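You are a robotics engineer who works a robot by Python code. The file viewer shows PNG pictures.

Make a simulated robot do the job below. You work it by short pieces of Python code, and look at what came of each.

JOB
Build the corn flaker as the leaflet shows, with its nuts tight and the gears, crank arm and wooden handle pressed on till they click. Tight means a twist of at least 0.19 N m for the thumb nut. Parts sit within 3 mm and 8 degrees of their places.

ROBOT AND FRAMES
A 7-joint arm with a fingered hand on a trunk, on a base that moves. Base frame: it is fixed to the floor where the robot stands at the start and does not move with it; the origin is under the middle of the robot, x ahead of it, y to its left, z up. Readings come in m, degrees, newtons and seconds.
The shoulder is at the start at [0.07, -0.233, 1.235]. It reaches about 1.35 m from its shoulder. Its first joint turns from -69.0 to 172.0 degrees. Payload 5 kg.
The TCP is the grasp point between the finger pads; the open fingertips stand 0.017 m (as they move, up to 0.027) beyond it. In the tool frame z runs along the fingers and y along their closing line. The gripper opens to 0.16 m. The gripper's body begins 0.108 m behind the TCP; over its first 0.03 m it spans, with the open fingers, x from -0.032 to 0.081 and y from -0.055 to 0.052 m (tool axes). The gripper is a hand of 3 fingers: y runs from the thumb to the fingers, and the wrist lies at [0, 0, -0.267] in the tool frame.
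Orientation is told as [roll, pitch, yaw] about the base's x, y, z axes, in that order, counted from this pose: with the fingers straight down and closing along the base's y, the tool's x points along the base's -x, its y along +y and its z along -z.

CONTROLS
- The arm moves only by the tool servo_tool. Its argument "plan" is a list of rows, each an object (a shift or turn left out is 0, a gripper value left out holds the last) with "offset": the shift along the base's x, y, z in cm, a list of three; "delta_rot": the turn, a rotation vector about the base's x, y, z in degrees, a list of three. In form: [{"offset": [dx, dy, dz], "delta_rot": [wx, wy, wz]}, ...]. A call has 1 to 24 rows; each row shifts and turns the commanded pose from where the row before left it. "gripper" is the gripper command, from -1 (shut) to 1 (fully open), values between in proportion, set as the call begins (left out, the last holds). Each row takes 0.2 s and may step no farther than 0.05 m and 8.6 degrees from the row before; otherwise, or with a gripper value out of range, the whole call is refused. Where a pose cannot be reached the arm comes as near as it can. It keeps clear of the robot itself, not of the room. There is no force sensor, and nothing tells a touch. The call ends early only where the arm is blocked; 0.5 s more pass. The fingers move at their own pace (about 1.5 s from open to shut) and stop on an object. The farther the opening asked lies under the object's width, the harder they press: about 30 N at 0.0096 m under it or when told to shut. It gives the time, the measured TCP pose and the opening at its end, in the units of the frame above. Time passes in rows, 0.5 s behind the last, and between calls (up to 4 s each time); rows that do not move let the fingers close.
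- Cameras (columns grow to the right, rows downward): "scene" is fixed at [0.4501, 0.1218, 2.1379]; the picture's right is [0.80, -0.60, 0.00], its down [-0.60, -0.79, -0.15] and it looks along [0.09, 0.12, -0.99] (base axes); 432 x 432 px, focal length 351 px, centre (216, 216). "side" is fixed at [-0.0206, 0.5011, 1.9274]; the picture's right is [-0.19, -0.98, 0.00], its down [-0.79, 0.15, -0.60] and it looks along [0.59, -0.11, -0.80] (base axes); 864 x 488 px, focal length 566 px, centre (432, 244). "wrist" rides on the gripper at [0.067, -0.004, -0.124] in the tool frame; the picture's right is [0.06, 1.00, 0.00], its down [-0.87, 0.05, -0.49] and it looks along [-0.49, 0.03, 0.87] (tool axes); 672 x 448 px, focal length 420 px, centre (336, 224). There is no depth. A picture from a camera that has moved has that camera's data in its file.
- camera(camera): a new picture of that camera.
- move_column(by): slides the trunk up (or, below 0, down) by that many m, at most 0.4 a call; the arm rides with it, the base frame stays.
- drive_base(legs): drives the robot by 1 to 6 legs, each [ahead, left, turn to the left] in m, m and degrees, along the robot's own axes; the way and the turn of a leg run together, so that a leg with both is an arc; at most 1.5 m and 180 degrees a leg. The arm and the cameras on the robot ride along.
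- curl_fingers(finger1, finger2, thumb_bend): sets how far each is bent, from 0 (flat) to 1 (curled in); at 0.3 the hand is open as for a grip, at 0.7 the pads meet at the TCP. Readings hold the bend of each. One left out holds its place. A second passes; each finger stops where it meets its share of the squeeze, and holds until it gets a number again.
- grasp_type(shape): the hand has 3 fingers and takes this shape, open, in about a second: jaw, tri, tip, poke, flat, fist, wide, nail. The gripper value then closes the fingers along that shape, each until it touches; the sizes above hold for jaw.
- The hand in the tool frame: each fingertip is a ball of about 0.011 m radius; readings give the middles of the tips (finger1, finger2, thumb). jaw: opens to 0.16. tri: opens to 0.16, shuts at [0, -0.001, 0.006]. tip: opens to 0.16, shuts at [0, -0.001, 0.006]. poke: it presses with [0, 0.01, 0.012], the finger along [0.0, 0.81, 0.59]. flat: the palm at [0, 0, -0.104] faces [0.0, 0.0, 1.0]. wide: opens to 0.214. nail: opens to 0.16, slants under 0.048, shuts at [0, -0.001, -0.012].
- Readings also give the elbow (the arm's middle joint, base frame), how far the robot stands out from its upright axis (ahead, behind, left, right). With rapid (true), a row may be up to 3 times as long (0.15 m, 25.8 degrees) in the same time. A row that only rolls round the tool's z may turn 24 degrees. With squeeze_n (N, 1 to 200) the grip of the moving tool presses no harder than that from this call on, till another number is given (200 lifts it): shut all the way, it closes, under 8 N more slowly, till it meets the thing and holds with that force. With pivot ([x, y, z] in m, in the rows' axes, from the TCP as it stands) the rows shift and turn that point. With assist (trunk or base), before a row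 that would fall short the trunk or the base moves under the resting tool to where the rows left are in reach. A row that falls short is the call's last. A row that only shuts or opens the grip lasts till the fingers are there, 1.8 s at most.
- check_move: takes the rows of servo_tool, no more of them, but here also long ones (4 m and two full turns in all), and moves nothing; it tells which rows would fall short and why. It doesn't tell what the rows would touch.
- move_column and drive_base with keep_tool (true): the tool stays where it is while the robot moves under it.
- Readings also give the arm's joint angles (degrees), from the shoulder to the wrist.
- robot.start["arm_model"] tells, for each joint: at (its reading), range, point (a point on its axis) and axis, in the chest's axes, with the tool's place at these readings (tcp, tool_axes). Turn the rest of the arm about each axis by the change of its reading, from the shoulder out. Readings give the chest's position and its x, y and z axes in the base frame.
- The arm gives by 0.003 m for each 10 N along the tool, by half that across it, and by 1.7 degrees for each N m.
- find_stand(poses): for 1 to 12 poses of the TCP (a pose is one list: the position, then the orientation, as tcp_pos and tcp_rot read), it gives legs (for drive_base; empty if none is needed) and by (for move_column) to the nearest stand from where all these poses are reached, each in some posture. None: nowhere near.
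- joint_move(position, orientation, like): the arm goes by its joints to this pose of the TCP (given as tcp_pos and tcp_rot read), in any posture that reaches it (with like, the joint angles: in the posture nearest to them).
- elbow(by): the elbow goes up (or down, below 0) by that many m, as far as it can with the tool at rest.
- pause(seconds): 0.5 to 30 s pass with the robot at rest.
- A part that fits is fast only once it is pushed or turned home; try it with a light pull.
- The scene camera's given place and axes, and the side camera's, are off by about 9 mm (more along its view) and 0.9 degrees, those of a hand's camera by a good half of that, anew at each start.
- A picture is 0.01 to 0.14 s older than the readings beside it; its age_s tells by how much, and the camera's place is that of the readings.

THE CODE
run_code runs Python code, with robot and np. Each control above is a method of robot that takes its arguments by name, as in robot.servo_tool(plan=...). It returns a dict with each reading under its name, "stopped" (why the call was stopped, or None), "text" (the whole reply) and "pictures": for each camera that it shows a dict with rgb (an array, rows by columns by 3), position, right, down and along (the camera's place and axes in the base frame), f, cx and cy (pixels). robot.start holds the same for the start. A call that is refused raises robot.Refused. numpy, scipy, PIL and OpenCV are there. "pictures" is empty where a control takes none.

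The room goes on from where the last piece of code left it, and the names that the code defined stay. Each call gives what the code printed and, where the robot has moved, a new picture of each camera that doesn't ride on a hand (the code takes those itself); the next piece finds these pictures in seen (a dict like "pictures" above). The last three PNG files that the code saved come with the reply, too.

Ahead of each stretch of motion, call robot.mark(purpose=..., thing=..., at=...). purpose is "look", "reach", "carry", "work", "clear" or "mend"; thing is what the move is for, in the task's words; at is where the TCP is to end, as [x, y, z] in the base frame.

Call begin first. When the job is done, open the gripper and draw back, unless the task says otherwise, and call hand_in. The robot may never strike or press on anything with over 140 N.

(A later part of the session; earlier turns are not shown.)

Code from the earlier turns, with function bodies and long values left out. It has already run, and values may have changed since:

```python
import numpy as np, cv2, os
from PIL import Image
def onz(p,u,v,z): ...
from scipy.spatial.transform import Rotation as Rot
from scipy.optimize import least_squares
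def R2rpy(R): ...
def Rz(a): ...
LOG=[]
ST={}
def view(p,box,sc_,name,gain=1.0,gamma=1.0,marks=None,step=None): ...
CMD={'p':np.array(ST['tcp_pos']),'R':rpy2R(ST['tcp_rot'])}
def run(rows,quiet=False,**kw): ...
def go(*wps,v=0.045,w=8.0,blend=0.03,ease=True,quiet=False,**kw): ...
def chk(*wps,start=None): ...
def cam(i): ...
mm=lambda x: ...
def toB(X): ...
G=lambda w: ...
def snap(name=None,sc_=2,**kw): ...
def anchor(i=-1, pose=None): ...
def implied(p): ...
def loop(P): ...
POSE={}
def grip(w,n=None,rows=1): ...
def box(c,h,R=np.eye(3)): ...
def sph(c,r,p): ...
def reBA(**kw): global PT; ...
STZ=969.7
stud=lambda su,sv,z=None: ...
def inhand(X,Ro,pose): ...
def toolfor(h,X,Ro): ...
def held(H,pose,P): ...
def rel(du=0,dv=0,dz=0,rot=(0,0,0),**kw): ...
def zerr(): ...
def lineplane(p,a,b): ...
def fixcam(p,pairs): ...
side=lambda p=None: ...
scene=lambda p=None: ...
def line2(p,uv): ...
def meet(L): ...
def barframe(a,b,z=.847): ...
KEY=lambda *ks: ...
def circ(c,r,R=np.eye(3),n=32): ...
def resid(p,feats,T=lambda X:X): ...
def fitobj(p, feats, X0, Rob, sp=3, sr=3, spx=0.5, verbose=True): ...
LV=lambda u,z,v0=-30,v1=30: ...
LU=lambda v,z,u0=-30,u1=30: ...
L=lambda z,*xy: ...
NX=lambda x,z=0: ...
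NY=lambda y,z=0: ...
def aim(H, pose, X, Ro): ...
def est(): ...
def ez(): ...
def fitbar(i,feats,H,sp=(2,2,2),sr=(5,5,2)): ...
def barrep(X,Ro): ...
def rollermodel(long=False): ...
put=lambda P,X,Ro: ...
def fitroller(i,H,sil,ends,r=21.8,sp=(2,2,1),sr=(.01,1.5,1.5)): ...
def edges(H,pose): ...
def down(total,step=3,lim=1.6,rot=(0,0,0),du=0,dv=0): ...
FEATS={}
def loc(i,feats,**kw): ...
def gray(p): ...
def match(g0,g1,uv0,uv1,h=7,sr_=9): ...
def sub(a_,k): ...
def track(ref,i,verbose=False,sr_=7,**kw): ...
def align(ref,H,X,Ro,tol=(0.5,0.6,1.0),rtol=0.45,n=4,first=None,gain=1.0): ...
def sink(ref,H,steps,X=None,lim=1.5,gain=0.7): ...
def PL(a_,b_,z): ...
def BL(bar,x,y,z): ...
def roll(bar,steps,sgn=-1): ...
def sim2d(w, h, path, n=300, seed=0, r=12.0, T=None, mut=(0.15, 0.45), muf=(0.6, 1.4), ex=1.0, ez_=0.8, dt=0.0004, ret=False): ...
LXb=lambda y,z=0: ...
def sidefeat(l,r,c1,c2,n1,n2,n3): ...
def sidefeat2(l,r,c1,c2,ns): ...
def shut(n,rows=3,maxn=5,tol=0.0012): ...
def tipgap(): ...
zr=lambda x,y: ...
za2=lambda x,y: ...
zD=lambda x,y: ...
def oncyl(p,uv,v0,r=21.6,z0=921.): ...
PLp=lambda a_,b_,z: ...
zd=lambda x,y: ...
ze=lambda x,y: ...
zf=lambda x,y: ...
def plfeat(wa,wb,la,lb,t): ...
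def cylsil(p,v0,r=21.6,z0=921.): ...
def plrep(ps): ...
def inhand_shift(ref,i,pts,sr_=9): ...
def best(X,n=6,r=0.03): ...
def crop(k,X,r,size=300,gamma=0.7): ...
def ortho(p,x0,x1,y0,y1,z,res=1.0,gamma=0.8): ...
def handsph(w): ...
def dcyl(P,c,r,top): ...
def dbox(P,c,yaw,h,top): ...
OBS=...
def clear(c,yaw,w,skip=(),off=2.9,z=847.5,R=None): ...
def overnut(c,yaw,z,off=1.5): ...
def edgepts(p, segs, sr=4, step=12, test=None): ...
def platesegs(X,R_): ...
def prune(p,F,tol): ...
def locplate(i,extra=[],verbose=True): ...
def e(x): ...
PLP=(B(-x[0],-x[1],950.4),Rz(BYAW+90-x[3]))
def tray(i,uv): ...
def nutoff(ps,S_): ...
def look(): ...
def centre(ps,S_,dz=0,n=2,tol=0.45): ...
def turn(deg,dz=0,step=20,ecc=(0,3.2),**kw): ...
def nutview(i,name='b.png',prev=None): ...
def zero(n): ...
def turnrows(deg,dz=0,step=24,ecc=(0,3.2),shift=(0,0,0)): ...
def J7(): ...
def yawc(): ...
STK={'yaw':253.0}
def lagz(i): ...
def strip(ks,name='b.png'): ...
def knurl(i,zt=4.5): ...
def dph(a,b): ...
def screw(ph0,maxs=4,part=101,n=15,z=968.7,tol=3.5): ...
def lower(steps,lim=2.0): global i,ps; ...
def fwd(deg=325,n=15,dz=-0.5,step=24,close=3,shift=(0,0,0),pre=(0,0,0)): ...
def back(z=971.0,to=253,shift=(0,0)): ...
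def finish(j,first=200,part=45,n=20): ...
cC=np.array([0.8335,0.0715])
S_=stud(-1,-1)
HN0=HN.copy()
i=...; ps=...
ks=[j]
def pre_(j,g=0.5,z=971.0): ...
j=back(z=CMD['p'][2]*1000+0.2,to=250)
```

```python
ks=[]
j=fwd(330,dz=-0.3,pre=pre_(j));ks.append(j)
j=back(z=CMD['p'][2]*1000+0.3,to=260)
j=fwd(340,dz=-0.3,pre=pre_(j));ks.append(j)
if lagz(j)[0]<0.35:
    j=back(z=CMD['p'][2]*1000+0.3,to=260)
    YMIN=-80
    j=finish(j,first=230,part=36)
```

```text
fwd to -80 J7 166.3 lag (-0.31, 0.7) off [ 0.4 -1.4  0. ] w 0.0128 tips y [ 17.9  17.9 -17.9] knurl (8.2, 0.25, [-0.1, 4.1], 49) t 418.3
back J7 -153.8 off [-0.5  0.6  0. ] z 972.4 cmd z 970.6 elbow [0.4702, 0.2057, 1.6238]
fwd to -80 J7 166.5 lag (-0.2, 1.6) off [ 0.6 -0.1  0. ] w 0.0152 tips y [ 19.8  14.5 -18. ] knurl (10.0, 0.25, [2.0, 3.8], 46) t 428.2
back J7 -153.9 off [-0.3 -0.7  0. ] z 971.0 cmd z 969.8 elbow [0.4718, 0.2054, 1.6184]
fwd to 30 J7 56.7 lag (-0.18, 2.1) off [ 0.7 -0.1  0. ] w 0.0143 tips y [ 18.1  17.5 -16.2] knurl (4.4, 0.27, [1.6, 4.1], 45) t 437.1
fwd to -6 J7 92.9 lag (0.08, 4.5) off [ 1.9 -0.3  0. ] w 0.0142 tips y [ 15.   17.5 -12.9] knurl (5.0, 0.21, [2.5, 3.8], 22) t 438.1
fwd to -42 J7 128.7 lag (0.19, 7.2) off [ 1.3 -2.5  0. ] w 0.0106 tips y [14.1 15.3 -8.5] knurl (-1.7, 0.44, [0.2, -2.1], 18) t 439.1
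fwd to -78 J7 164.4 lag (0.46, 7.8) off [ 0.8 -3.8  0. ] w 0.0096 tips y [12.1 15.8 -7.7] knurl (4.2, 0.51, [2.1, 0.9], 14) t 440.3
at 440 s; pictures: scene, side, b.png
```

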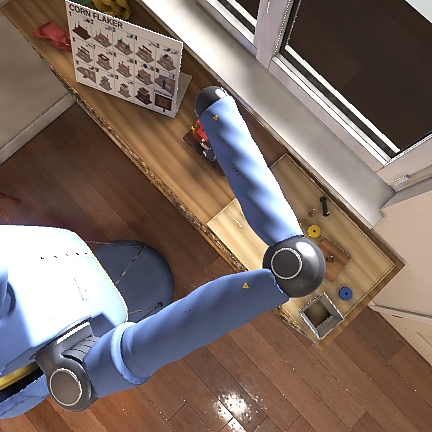

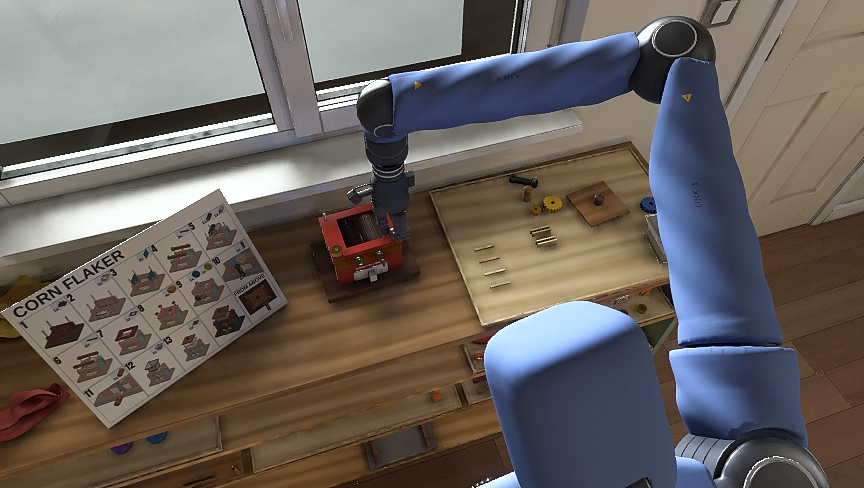

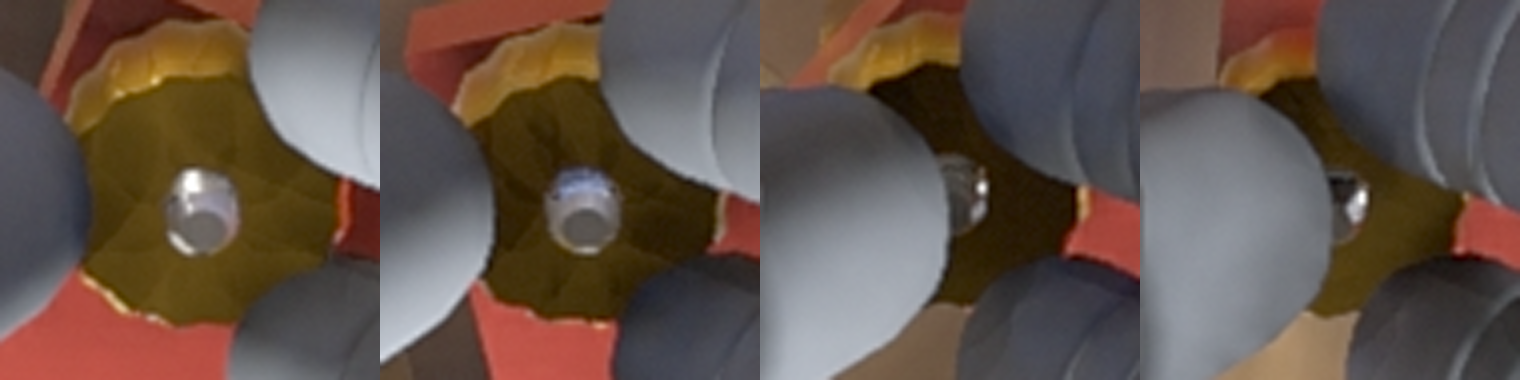

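```python
j0=back(z=969.6,to=-20);print(lagz(j0),knurl(j0))
j1_=fwd(22,n=22,dz=0,pre=pre_(j0,z=970.6),step=12)
strip([j0,j1_])
```

```text
back J7 108.8 off [ 0.9 -0.1  0. ] z 971.9 cmd z 969.6 elbow [0.572, 0.049, 1.4775]
(-0.01, 2.3) (7.5, 0.12, [1.9, 4.4], 64)
fwd to -42 J7 130.0 lag (0.17, 2.1) off [ 1.7 -2.2  0. ] w 0.0151 tips y [ 16.2  19.3 -16.8] knurl (9.0, 0.19, [0.3, 3.6], 36) t 444.6
at 445 s; pictures: scene, side, b.png
```

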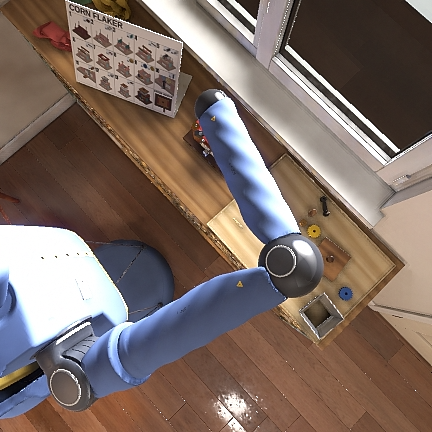

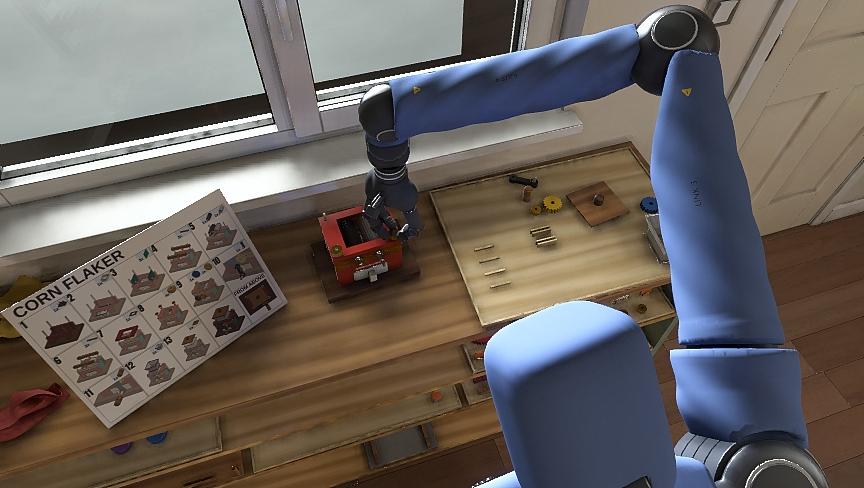

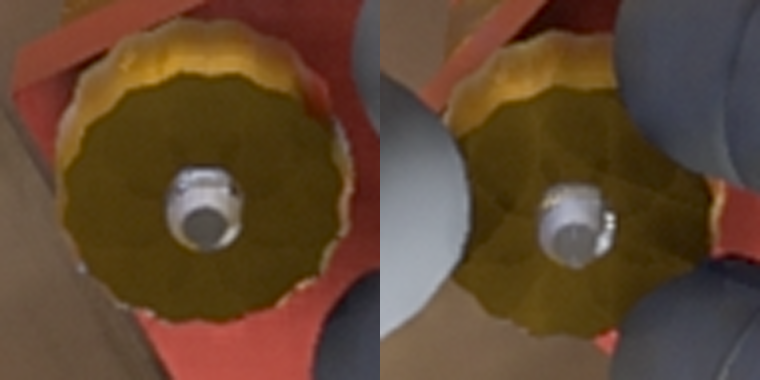

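```python
for k in (j0,j1_): print(k,[(len(f[1])) for f in FEATS[k]],np.round(resid(cam(k),FEATS[k]),1))
Image.fromarray(np.vstack([view(cam(k),(0,0,672,300),2,None,gamma=0.8,marks=[np.array([s[0],s[1]]) for s in platesegs(*PLP)]+[q for f in FEATS[k] for q in f[1]]) for k in (j0,j1_)])).save('a.png')
```

```text
211 [14, 11, 10, 10, 2] [-0.2 -0.1 -0.  -0.   0.1  0.2  0.1  0.3  0.3  0.3  0.4  0.4  0.5 -0.4 -0.3 -0.1 -0.1 -0.1 -0.   0.   0.2  0.1  0.1  0.2  0.2 -0.2 -0.  -0.1 -0.2  0.1  0.1
  0.   0.   0.1  0.1 -0.5 -0.4 -0.4 -0.3 -0.3 -0.2 -0.2 -0.1  0.1  0.4  0.2  0.2]
212 [8, 1, 8] [-0.7 -0.5 -0.1  0.   0.3  0.5  0.7  1.  -0.2 -1.1 -0.8 -0.4 -0.2  0.1  0.3  0.3  0.9]
at 445 s; pictures: a.png
```

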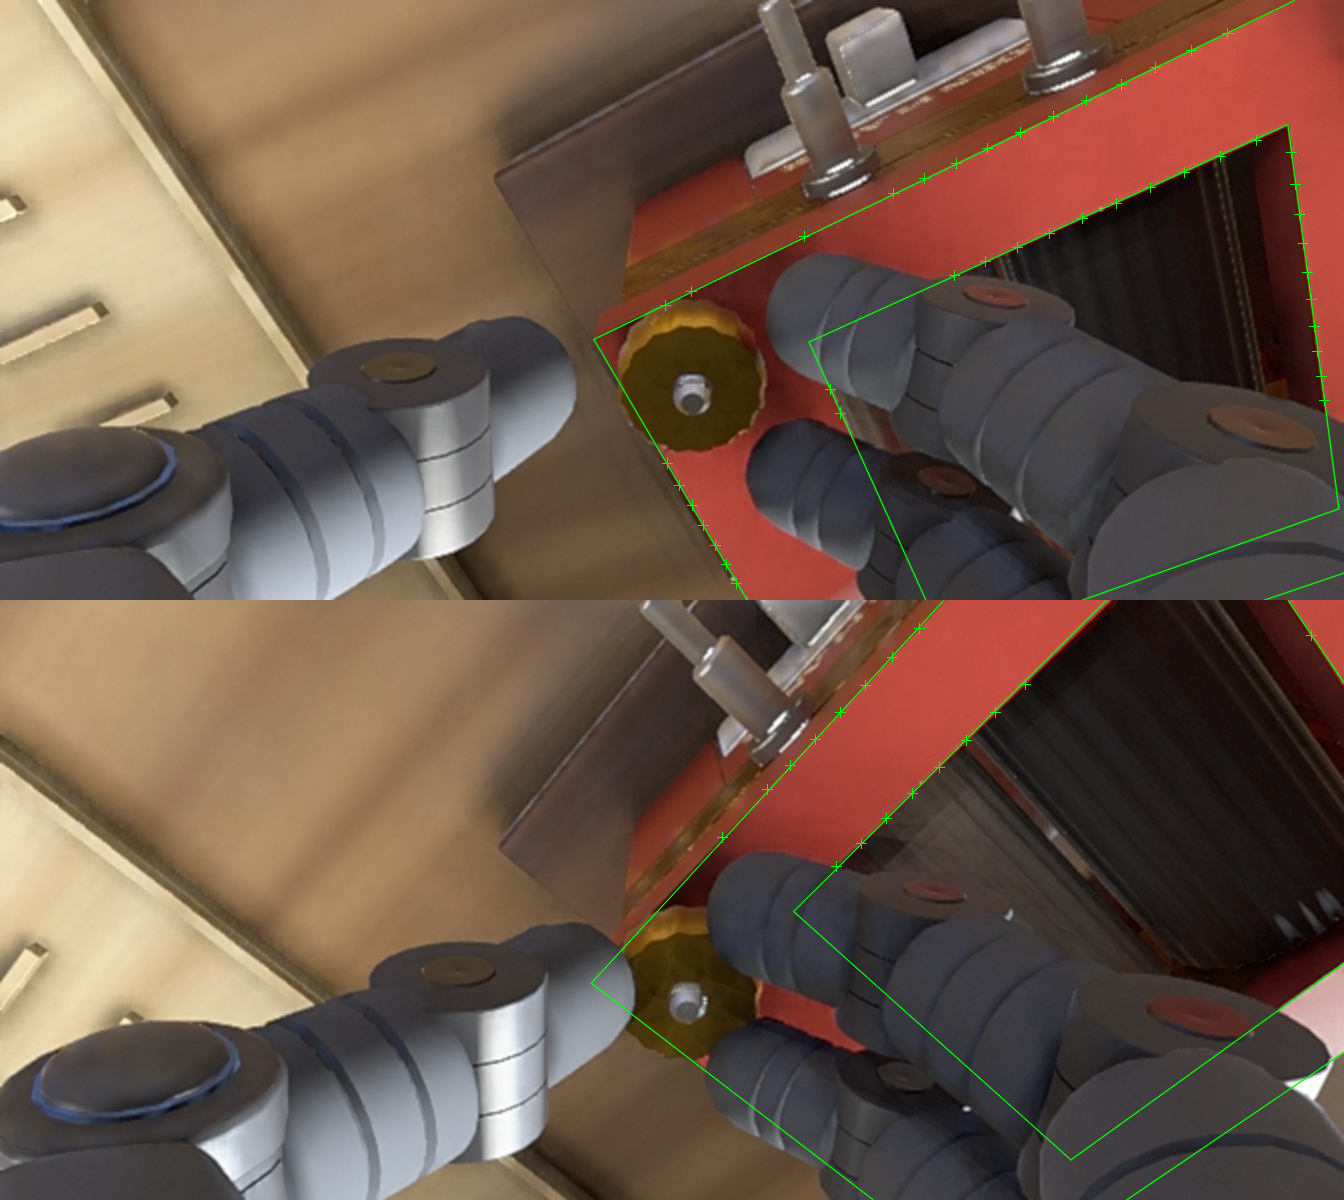

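```python
def twist(k):
    # wrist twist about its own axis against the joint readings, from the plate's edges
    p0=dict(cam(k));pt,Rt=POSE[k];F=edgepts(cam(k),platesegs(*PLP),sr=4);F=prune(cam(k),F,2.0)
    def e(x):
        Q=Rz(x[3]);q=dict(p0);q['position']=pt+Q@(np.array(p0['position'])-pt)+x[:3]/1000
        for a in('right','down','along'): q[a]=Q@np.array(p0[a])
        return resid(q,F)
    x=least_squares(lambda x:np.r_[e(x)/0.3,x[:3]/[1.5,1.5,0.7]],np.zeros(4),loss='soft_l1').x
    return round(lagz(k)[0]+x[3],2),round(float(np.sqrt((e(x)**2).mean())),2),len(e(x))
for k in list(range(153,165))+list(range(183,189))+list(range(200,213)):
    if k in POSE: print(k,LOG[k]['rpy'][2],lagz(k),twist(k),LOG[k]['w'])
```

```text
153 -71.3 (-28.99, 3.2) (np.float64(-28.78), 0.3, 68) 0.0143
154 -107.3 (-65.21, 4.0) (np.float64(-65.16), 0.28, 68) 0.0274
155 144.4 (-172.83, 3.9) (np.float64(-172.53), 0.27, 42) 0.0143
156 110.5 (152.84, 4.2) (np.float64(153.08), 0.49, 41) 0.0144
157 9.7 (51.96, 4.6) (np.float64(52.14), 0.21, 43) 0.0144
158 9.8 (51.96, 3.2) (np.float64(52.1), 0.36, 45) 0.0272
159 9.8 (52.01, 2.8) (np.float64(52.17), 0.21, 43) 0.0155
160 -23.9 (18.66, 2.7) (np.float64(18.96), 0.22, 61) 0.0147
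161 -35.9 (6.47, 2.9) (np.float64(6.73), 0.25, 82) 0.0151
162 -52.0 (-9.59, 2.8) (np.float64(-9.34), 0.2, 78) 0.0151
163 -70.1 (-27.19, 3.5) (np.float64(-27.0), 0.29, 68) 0.014
164 -70.2 (-28.04, 4.3) (np.float64(-27.94), 0.34, 82) 0.0364
183 -85.1 (-42.99, 1.5) (np.float64(-42.69), 0.19, 36) 0.0133
184 -109.9 (-67.78, 3.7) (np.float64(-67.47), 0.14, 31) 0.0302
185 49.7 (91.71, 1.7) (np.float64(93.06), 0.08, 11) 0.015
186 5.0 (47.14, 2.5) (np.float64(47.85), 0.2, 26) 0.0151
187 -39.8 (3.2, 3.0) (np.float64(3.53), 0.23, 36) 0.0149
188 -39.9 (2.31, 5.7) (np.float64(2.55), 0.29, 41) 0.0333
200 -110.1 (-67.85, 2.4) (np.float64(-67.65), 0.24, 37) 0.0313
201 -82.4 (-40.26, 2.0) (np.float64(-39.95), 0.33, 39) 0.0131
202 -110.3 (-68.1, 1.8) (np.float64(-67.97), 0.33, 33) 0.0291
203 -80.4 (-38.31, 2.2) (np.float64(-38.07), 0.24, 34) 0.0128
204 -99.9 (-57.68, 3.5) (np.float64(-57.52), 0.46, 39) 0.0317
205 -80.6 (-38.2, 2.3) (np.float64(-37.82), 0.3, 35) 0.0152
206 -99.9 (-57.75, 2.1) (np.float64(-57.6), 0.41, 40) 0.0321
207 29.7 (71.82, 3.0) (np.float64(72.01), 0.49, 32) 0.0143
208 -6.2 (36.08, 5.3) (np.float64(36.44), 0.15, 34) 0.0142
209 -42.1 (0.19, 7.8) (np.float64(0.77), 0.17, 22) 0.0106
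210 -77.7 (-35.54, 8.4) (np.float64(-35.16), 0.33, 37) 0.0096
211 -20.2 (21.99, 3.0) (np.float64(22.13), 0.2, 46) 0.0299
212 -42.0 (0.17, 2.1) (np.float64(1.02), 0.08, 19) 0.0151
at 445 s; pictures: none, as the robot has not moved
```

```python
def lagz(i):
    pt,Rt=POSE[i];c=LOG[i]['cmd'];return round(float(Rot.from_matrix(Rt@c[1].T).as_rotvec(degrees=True)[2]),2),round(float(pt[2]-c[0][2])*1000,1)
p0=CMD['p'].copy()
robot.mark(purpose='clear',thing='thumb nut 3',at=[p0[0],p0[1],0.985])
run(zero(1)+[{'offset':[0,0,0.3]}],gripper=G(0.031),squeeze_n=200,quiet=True)
i,ps=look();print(twist(i),twist(j1_),ST['grip_width']);nutview(i,prev=j1_)
OBS.pop('nutA',None)
res=[]
for y in range(-80,250,3):
    for w in(27,30):
        c=clear(cC*1000,y,w,skip=('nutC',));res.append((round(c[0],1),y,w,c[1]))
print(sorted(res)[::-1][:14])
X=np.array([0.85,0.06,0.84]);print(best(X,n=8))
```

```text
(np.float64(0.1), 0.15, 17) (np.float64(1.02), 0.08, 19) 0.0321
[(1.3, 67, 30, 'handle'), (1.2, 67, 27, 'handle'), (1.0, 64, 27, 'yellow'), (0.8, 64, 30, 'yellow'), (-0.4, 61, 27, 'yellow'), (-0.5, -29, 27, 'yellow'), (-0.7, 61, 30, 'yellow'), (-0.8, -29, 30, 'yellow'), (-1.0, 70, 30, 'handle'), (-1.0, 70, 27, 'handle'), (-1.8, 58, 27, 'yellow'), (-1.9, -26, 27, 'yellow'), (-2.1, 58, 30, 'yellow'), (-2.1, -32, 30, 'handle')]
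[(np.float64(0.13567283608030156), 133, np.float64(83.54154702765317), np.float64(136.82638806416196)), (np.float64(0.1568955444812369), 134, np.float64(120.41827175786256), np.float64(97.15843019825681)), (np.float64(0.16003071140473635), 132, np.float64(114.69468969764358), np.float64(110.64527374495947)), (np.float64(0.16502579497636244), 24, np.float64(143.6001528716296), np.float64(70.65512985995815)), (np.float64(0.1672181022277515), 15, np.float64(53.69201736812727), np.float64(75.58285139514246)), (np.float64(0.18883164041795353), 23, np.float64(162.68641021104182), np.float64(62.58357138561263)), (np.float64(0.19960186516338327), 14, np.float64(102.21795265279474), np.float64(47.81847038394989)), (np.float64(0.2762536279793136), 37, np.float64(433.20104719751714), np.float64(416.84914498136754))]
at 446 s; pictures: scene, side, b.png
```

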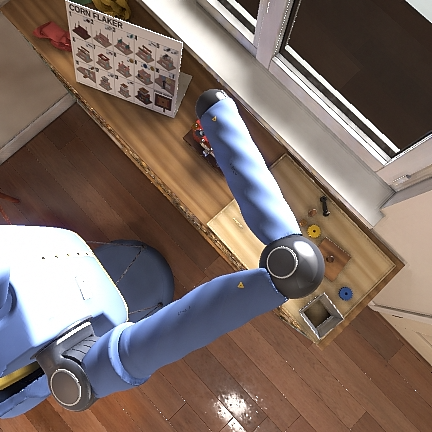

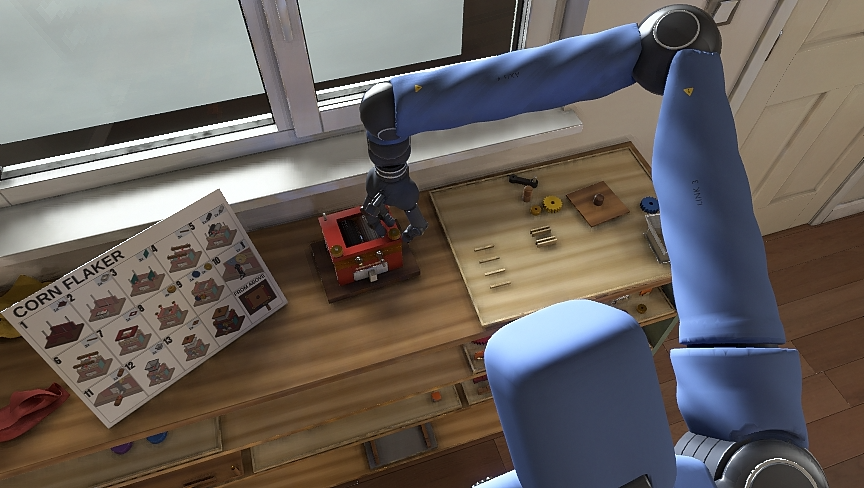

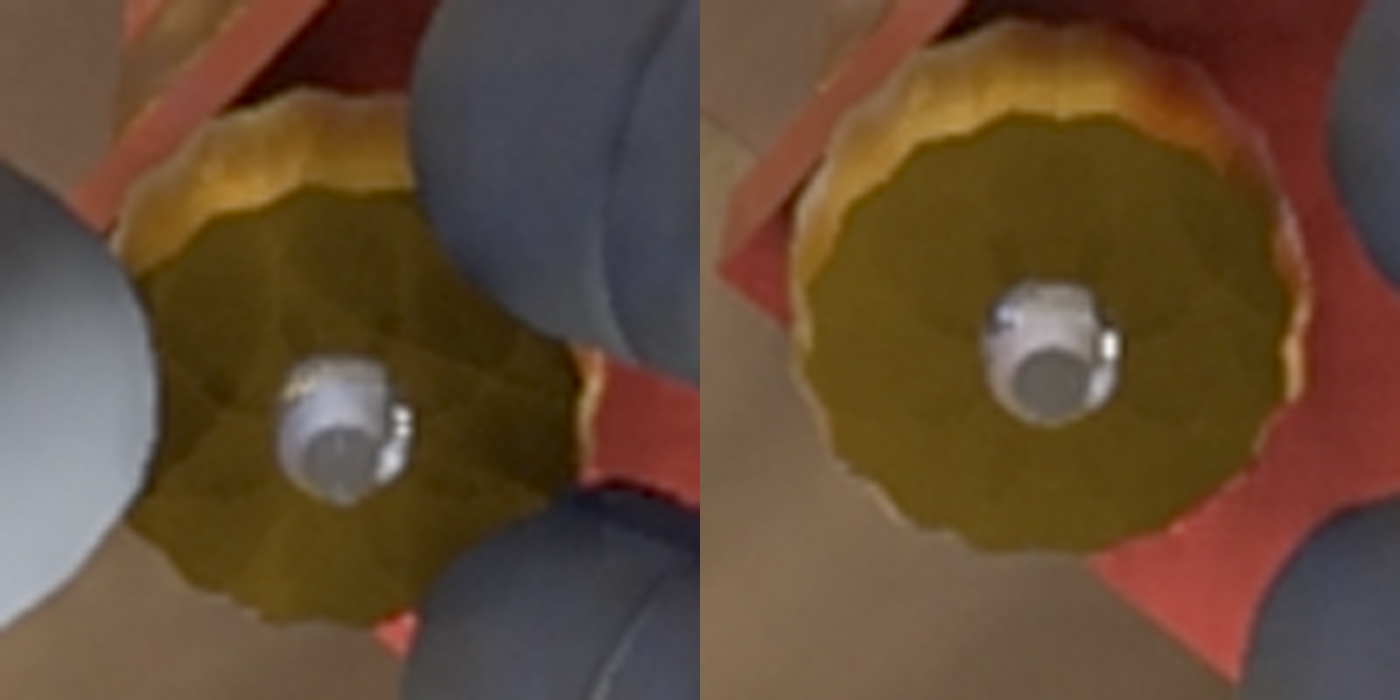

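```python
anchor(pose=ps);p0=CMD['p'].copy()
wps=[(np.array([p0[0],p0[1],1.008]),-40),(np.array([0.79,0.24,1.005]),20),(overnut(cC,64,935,2.8),63),(overnut(cC,64,897,2.8),64)]
robot.mark(purpose='reach',thing='thumb nut 4',at=overnut(cC,64,847,2.8).tolist())
go(*wps)
i=snap('a.png',marks=[np.array([cC[0],cC[1],0.8425]),circ([0.881,0.0803,0.871],0.0105),circ([0.8471,0.0236,0.8428],0.0245)]);print(ST['elbow']);c1=i
```

```text
t 449.8 tcp [0.8375 0.0702 0.8968] [0.3, -0.1, 64.2] err mm [ 1.5 -0.1 -0.2] deg [0.22 0.23 0.2 ] w 0.032 q [114.2, 35.1, -127.2, 93.1, -66.2, 18.3, -8.6]
snap 214 pose [838.2  69.4 896.8] [ 0.29 -0.1  64.16] vs cmd [ 2.2 -0.9 -0.2] [0.21 0.21 0.16]
[0.5139, -0.1774, 1.4114]
at 450 s; pictures: scene, side, a.png
```

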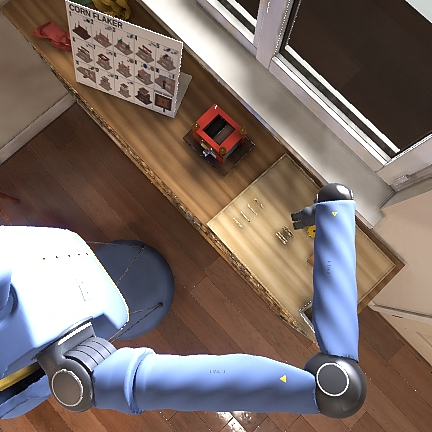

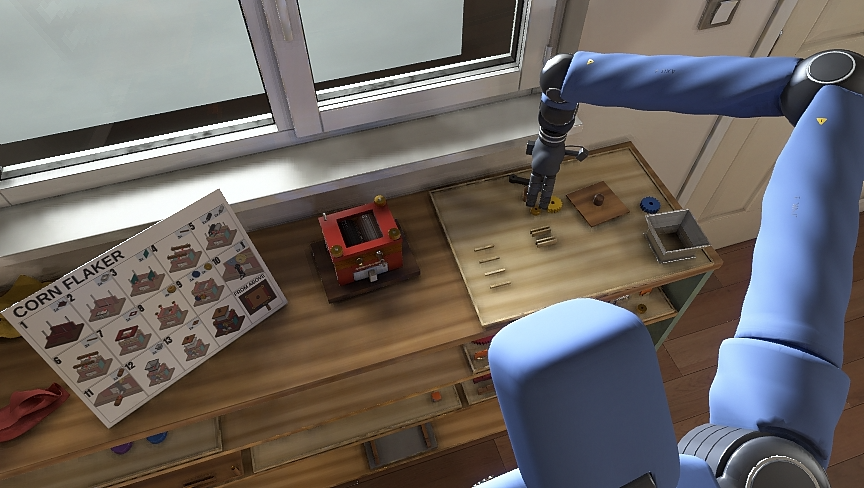

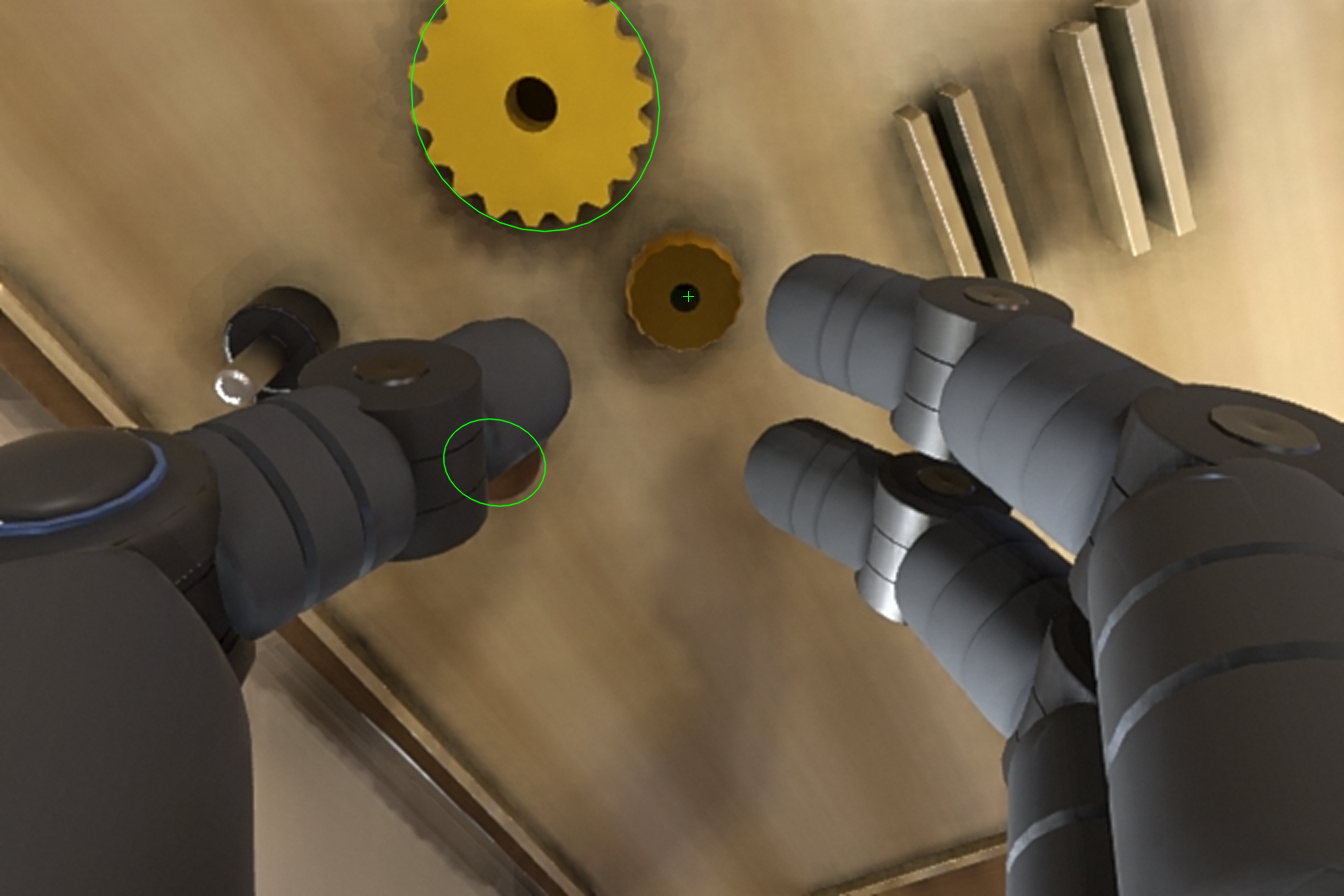

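```python
anchor(i);p=cam(i)
cC=onz(p,685/2,297.5/2,0.8425)[:2];cY=onz(p,532/2,104/2,0.8428);print(cC,cY)
go((overnut(cC,64,868,2.8),64),v=0.012,gripper=G(0.028))
i=snap('a.png',marks=[np.array([cC[0],cC[1],0.8425]),circ([0.8815,0.0800,0.871],0.0105),circ(cY,0.0243)]);c2=i;print(ST['fingertips'])
```

```text
[0.8343 0.0713] [0.8475 0.0225 0.8428]
t 451.0 tcp [0.8355 0.0705 0.8687] [-0.2, 0.0, 64.1] err mm [-1.3  0.4  0.7] deg [-0.09 -0.18  0.1 ] w 0.0276 q [112.1, 35.1, -127.3, 93.3, -65.0, 16.1, -8.1]
snap 215 pose [836.6  70.  868.8] [-0.16  0.06 64.08] vs cmd [-0.2 -0.1  0.8] [-0.13 -0.12  0.08]
[[0.0147, 0.0232, 0.0057], [-0.015, 0.024, 0.006], [-0.0002, -0.0263, 0.0053]]
at 451 s; pictures: scene, side, a.png
```

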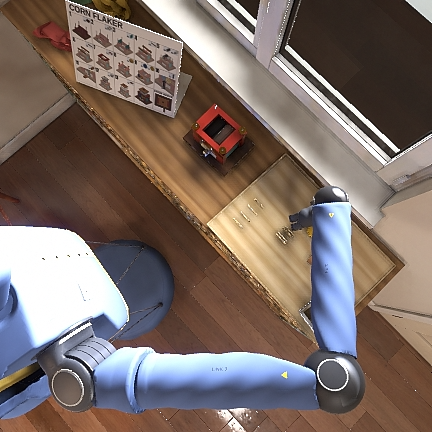

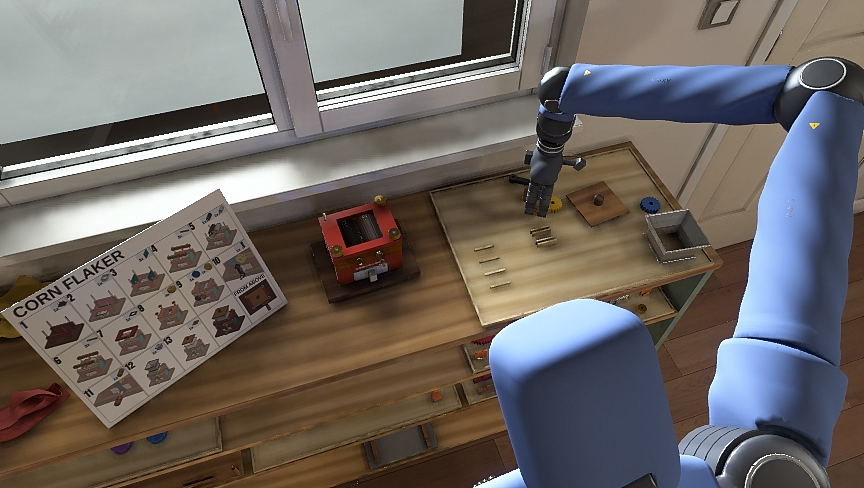

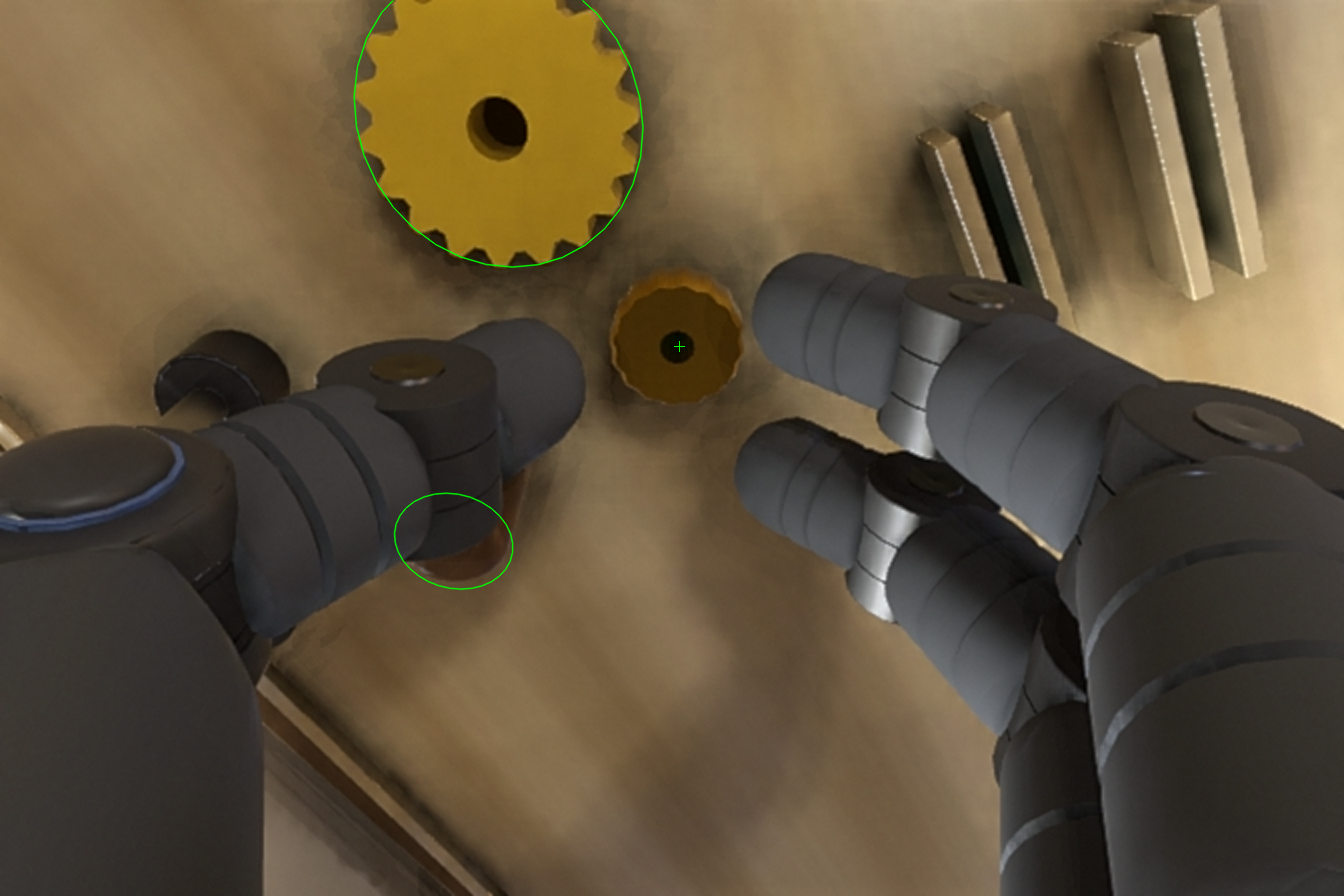

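```python
go((overnut(cC,64,847.0,2.8),64),v=0.008)
c3=snap('b.png',marks=[circ([0.8815,0.0800,0.871],0.0105),circ(cY,0.0243)])
run(zero(2),gripper=-1,squeeze_n=15)
i=snap('a.png',marks=[circ([0.8815,0.0800,0.871],0.0105),circ(cY,0.0243)]);print(ST['fingertips'],tipgap())
```

```text
t 452.0 tcp [0.8356 0.0715 0.8476] [-0.1, -0.1, 64.1] err mm [-1.2  1.4  0.6] deg [ 0.05 -0.13  0.1 ] w 0.028 q [108.4, 36.2, -123.6, 92.6, -67.0, 13.3, -9.2]
snap 216 pose [836.4  70.9 847.8] [-0.05 -0.02 64.1 ] vs cmd [-0.4  0.8  0.8] [-0.   -0.06  0.1 ]
t 453.3 tcp [0.8355 0.0715 0.8473] [-0.2, -0.1, 64.1] err mm [-1.3  1.4  0.3] deg [ 0.   -0.22  0.1 ] w 0.0157 q [108.4, 36.2, -123.6, 92.6, -67.0, 13.3, -9.2]
snap 217 pose [836.4  70.9 847.6] [-0.11 -0.02 64.1 ] vs cmd [-0.4  0.8  0.6] [-0.03 -0.11  0.1 ]
[[0.0148, 0.0186, 0.0057], [-0.0154, 0.0166, 0.0058], [-0.0005, -0.0189, 0.0037]] 0.0365
at 453 s; pictures: scene, side, b.png, a.png
```

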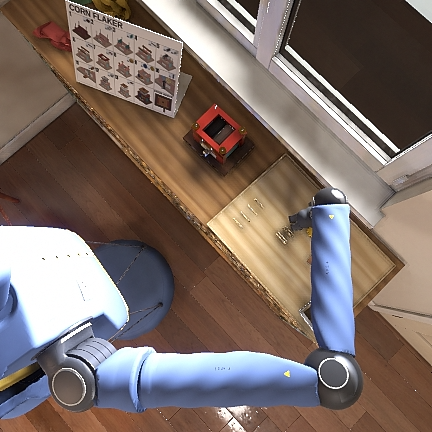

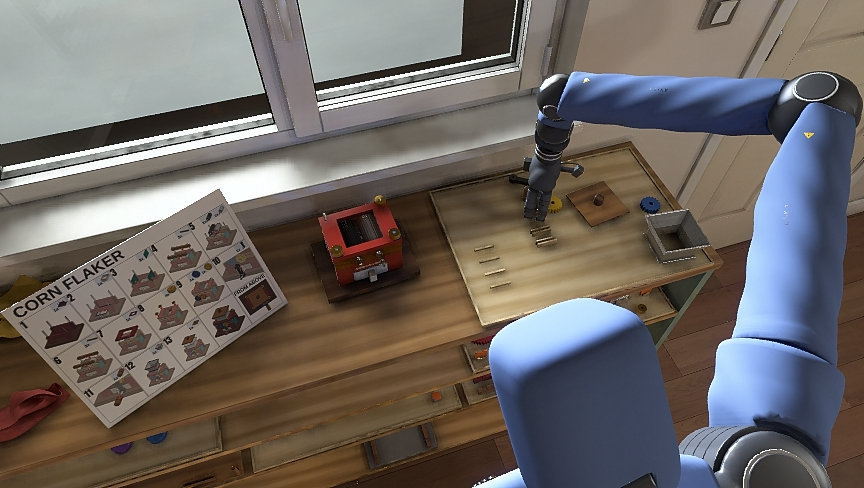

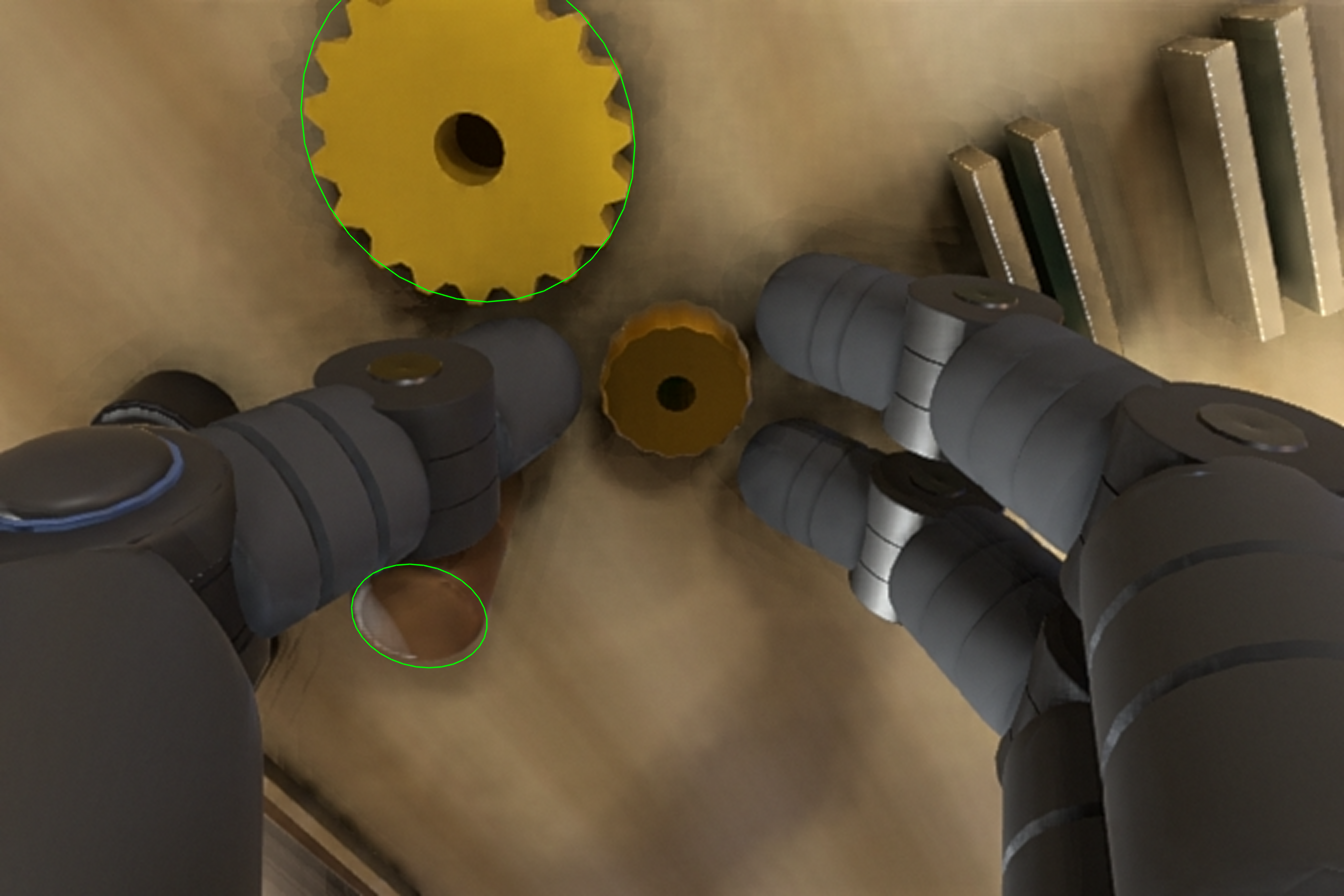

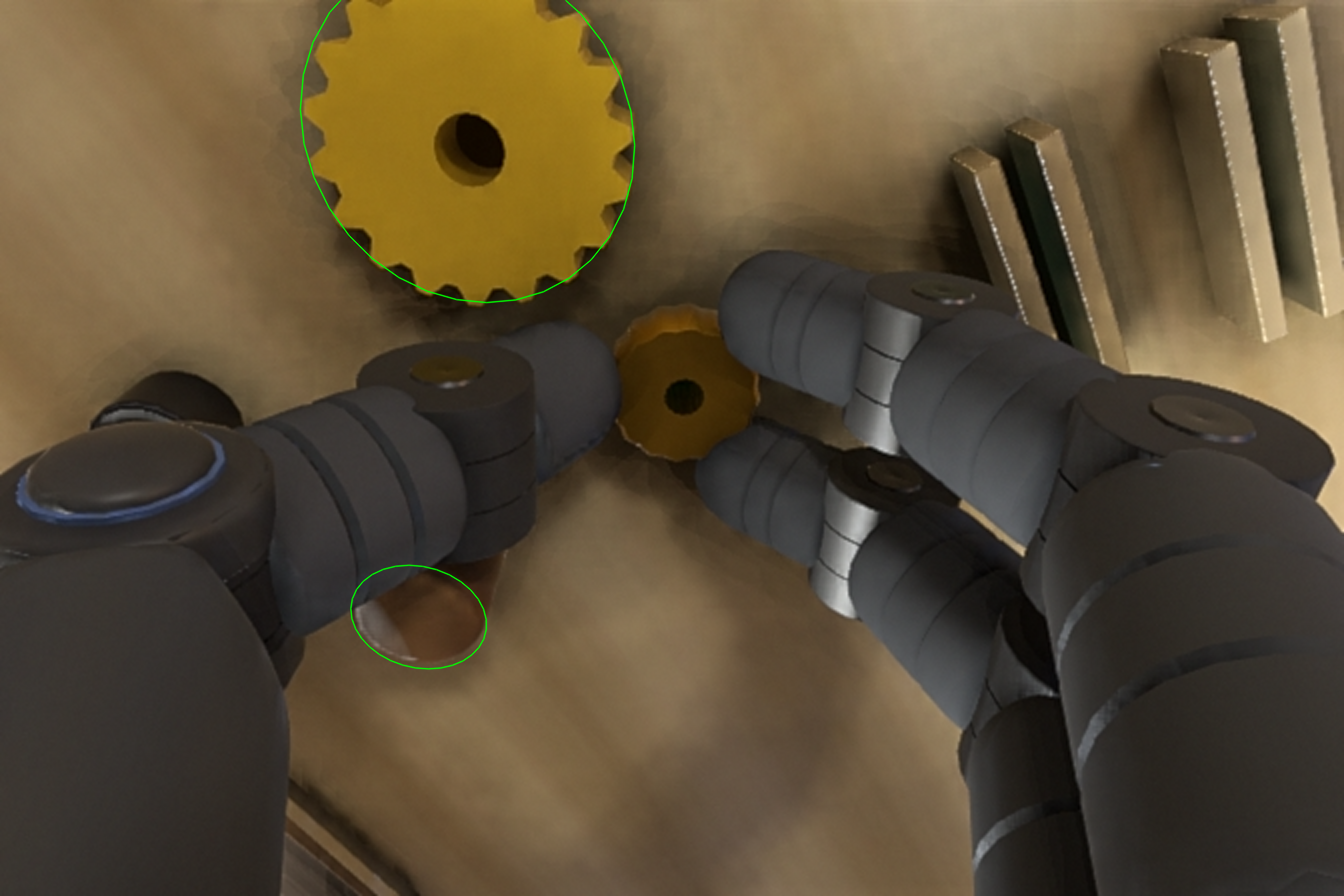

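```python
S_=stud(1,1)
robot.mark(purpose='carry',thing='thumb nut 4',at=overnut(S_,245,972,3).tolist())
p0=CMD['p'].copy()
wps=[(p0+[-0.006,0.002,0.075],64),(np.array([0.80,0.24,1.0]),135),(np.array([0.79,0.45,1.03]),215),(overnut(S_,248,1022,3.2),248),(overnut(S_,248,STZ+24.5,3.2),248)]
chk(*wps)
go(*wps,w=8.4)
i,ps=look();print(nutoff(ps,S_),toB(ps[0]),mm(ps[0]-CMD['p']),len(FEATS[i]),ST['elbow'],ST["joints allow a turn about the tool's z of"],knurl(i))
view(cam(i),(0,0,672,448),2,'a.png',marks=[S_]+[np.array([s[0],s[1]]) for s in platesegs(*PLP)]);nutview(i)
```

```text
every row is in reach
fingertips at the last pose, as now bent (base frame): [[0.828, 0.593, 0.989], [0.816, 0.565, 0.989], [0.788, 0.593, 0.991]]
t 459.6 tcp [0.8067 0.5833 0.9946] [0.0, 0.2, -112.4] err mm [-0.3 -1.2  0.4] deg [ 0.19 -0.08 -0.4 ] w 0.0152 q [123.6, -10.5, -129.9, 77.9, -49.6, 41.0, -155.8]
(array([-0.2553, -0.8338,  0.    ]), array([-0.2237,  0.0663,  0.    ])) [ 47.5  67.  994.8] [-0.1  0.9  0.6] 8 [0.542, 0.2518, 1.5159] [340.0, -30.0] (0.1, 0.12, [-0.4, 3.1], 45)
at 460 s; pictures: scene, side, a.png, b.png
```

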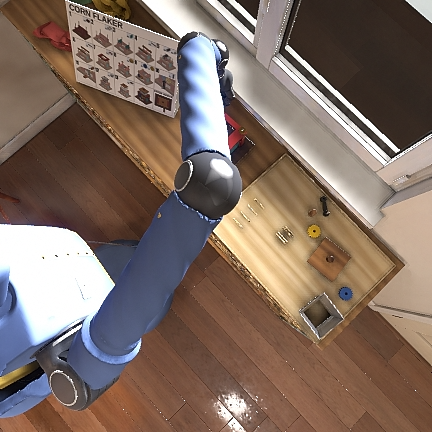

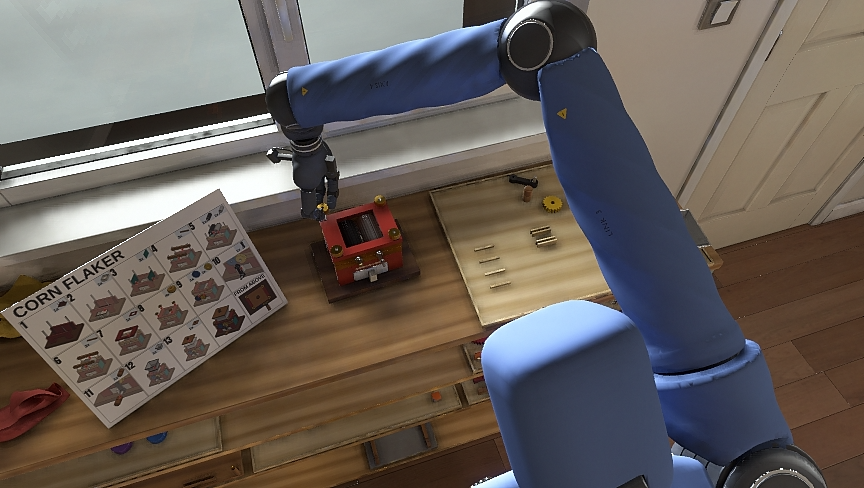

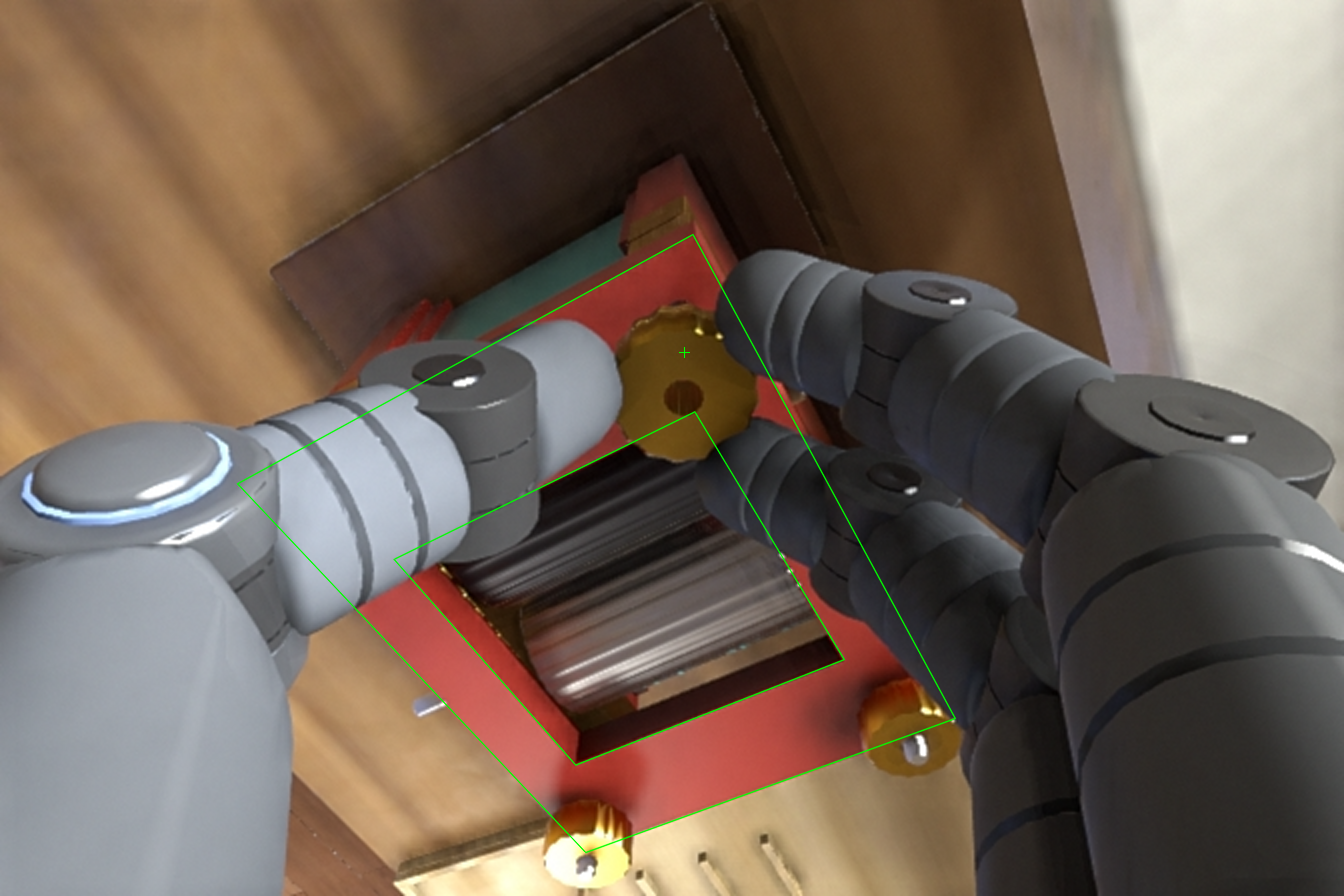

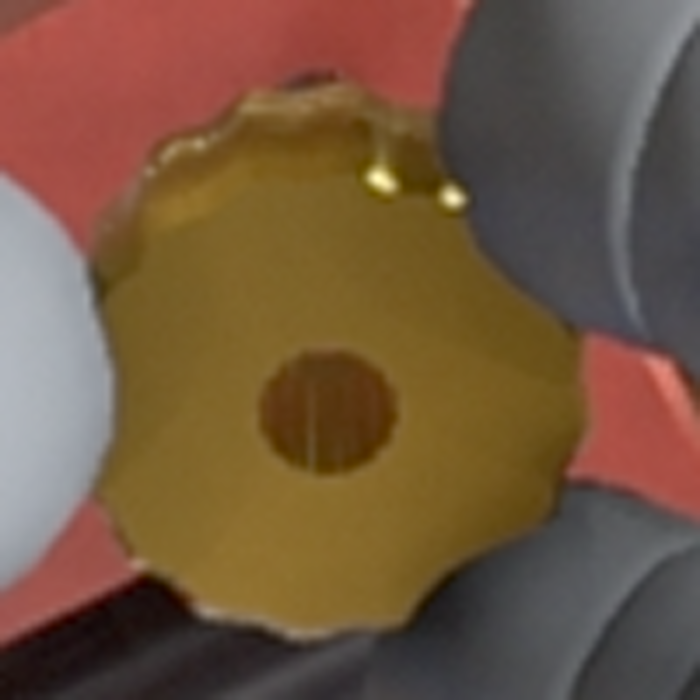

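```python
HN=np.array([-0.15,3.2,3.8])/1000
anchor(pose=ps)
lower([4.0],lim=2.5)
for k in range(3):
    d,w=nutoff(ps,S_)
    if np.hypot(*d[:2])<0.9: break
    rel(d[0]*0.7,d[1]*0.7,0,quiet=True,v=0.006,ease=False);i,ps=look();print(nutoff(ps,S_),ps[0][2])
if np.hypot(*nutoff(ps,S_)[0][:2])<1.0:
    z_=ps[0][2];lower([6.5],lim=1.5)
    if (z_-ps[0][2])*1000>5.3: lower([7.5,(ps[0][2]*1000-7.5-971.3)],lim=1.6)
nutview(i);print(mm(CMD['p']),mm(ps[0]),R2rpy(CMD['R']))
```

```text
z 990.2 lag -0.7 off [ 0.4 -1.5  0. ] [-0.2  0.1  0. ] (-0.4, 0.27, [-0.4, 3.2], 38)
(array([ 0.7665, -1.0154,  0.    ]), array([-0.1881,  0.0236,  0.    ])) 0.9903915600670135
(array([-0.5059, -0.367 ,  0.    ]), array([-0.2259,  0.0066,  0.    ])) 0.9906165586078969
z 985.0 lag 0.9 off [ 0.3 -0.2  0. ] [-0.2  0.   0. ] (-0.8, 0.42, [-0.4, 3.1], 32)
z 978.0 lag 0.5 off [ 0.  -0.1  0. ] [-0.2 -0.   0. ] (0.4, 0.25, [-0.1, 3.2], 36)
z 972.8 lag 1.5 off [ 0.4 -0.6  0. ] [-0.3  0.1  0. ] (-0.8, 0.15, [-0.7, 3.3], 42)
[808.  582.9 970.6] [806.5 585.1 972.8] [  -0.0637    0.2245 -112.2154]
at 463 s; pictures: scene, side, b.png
```

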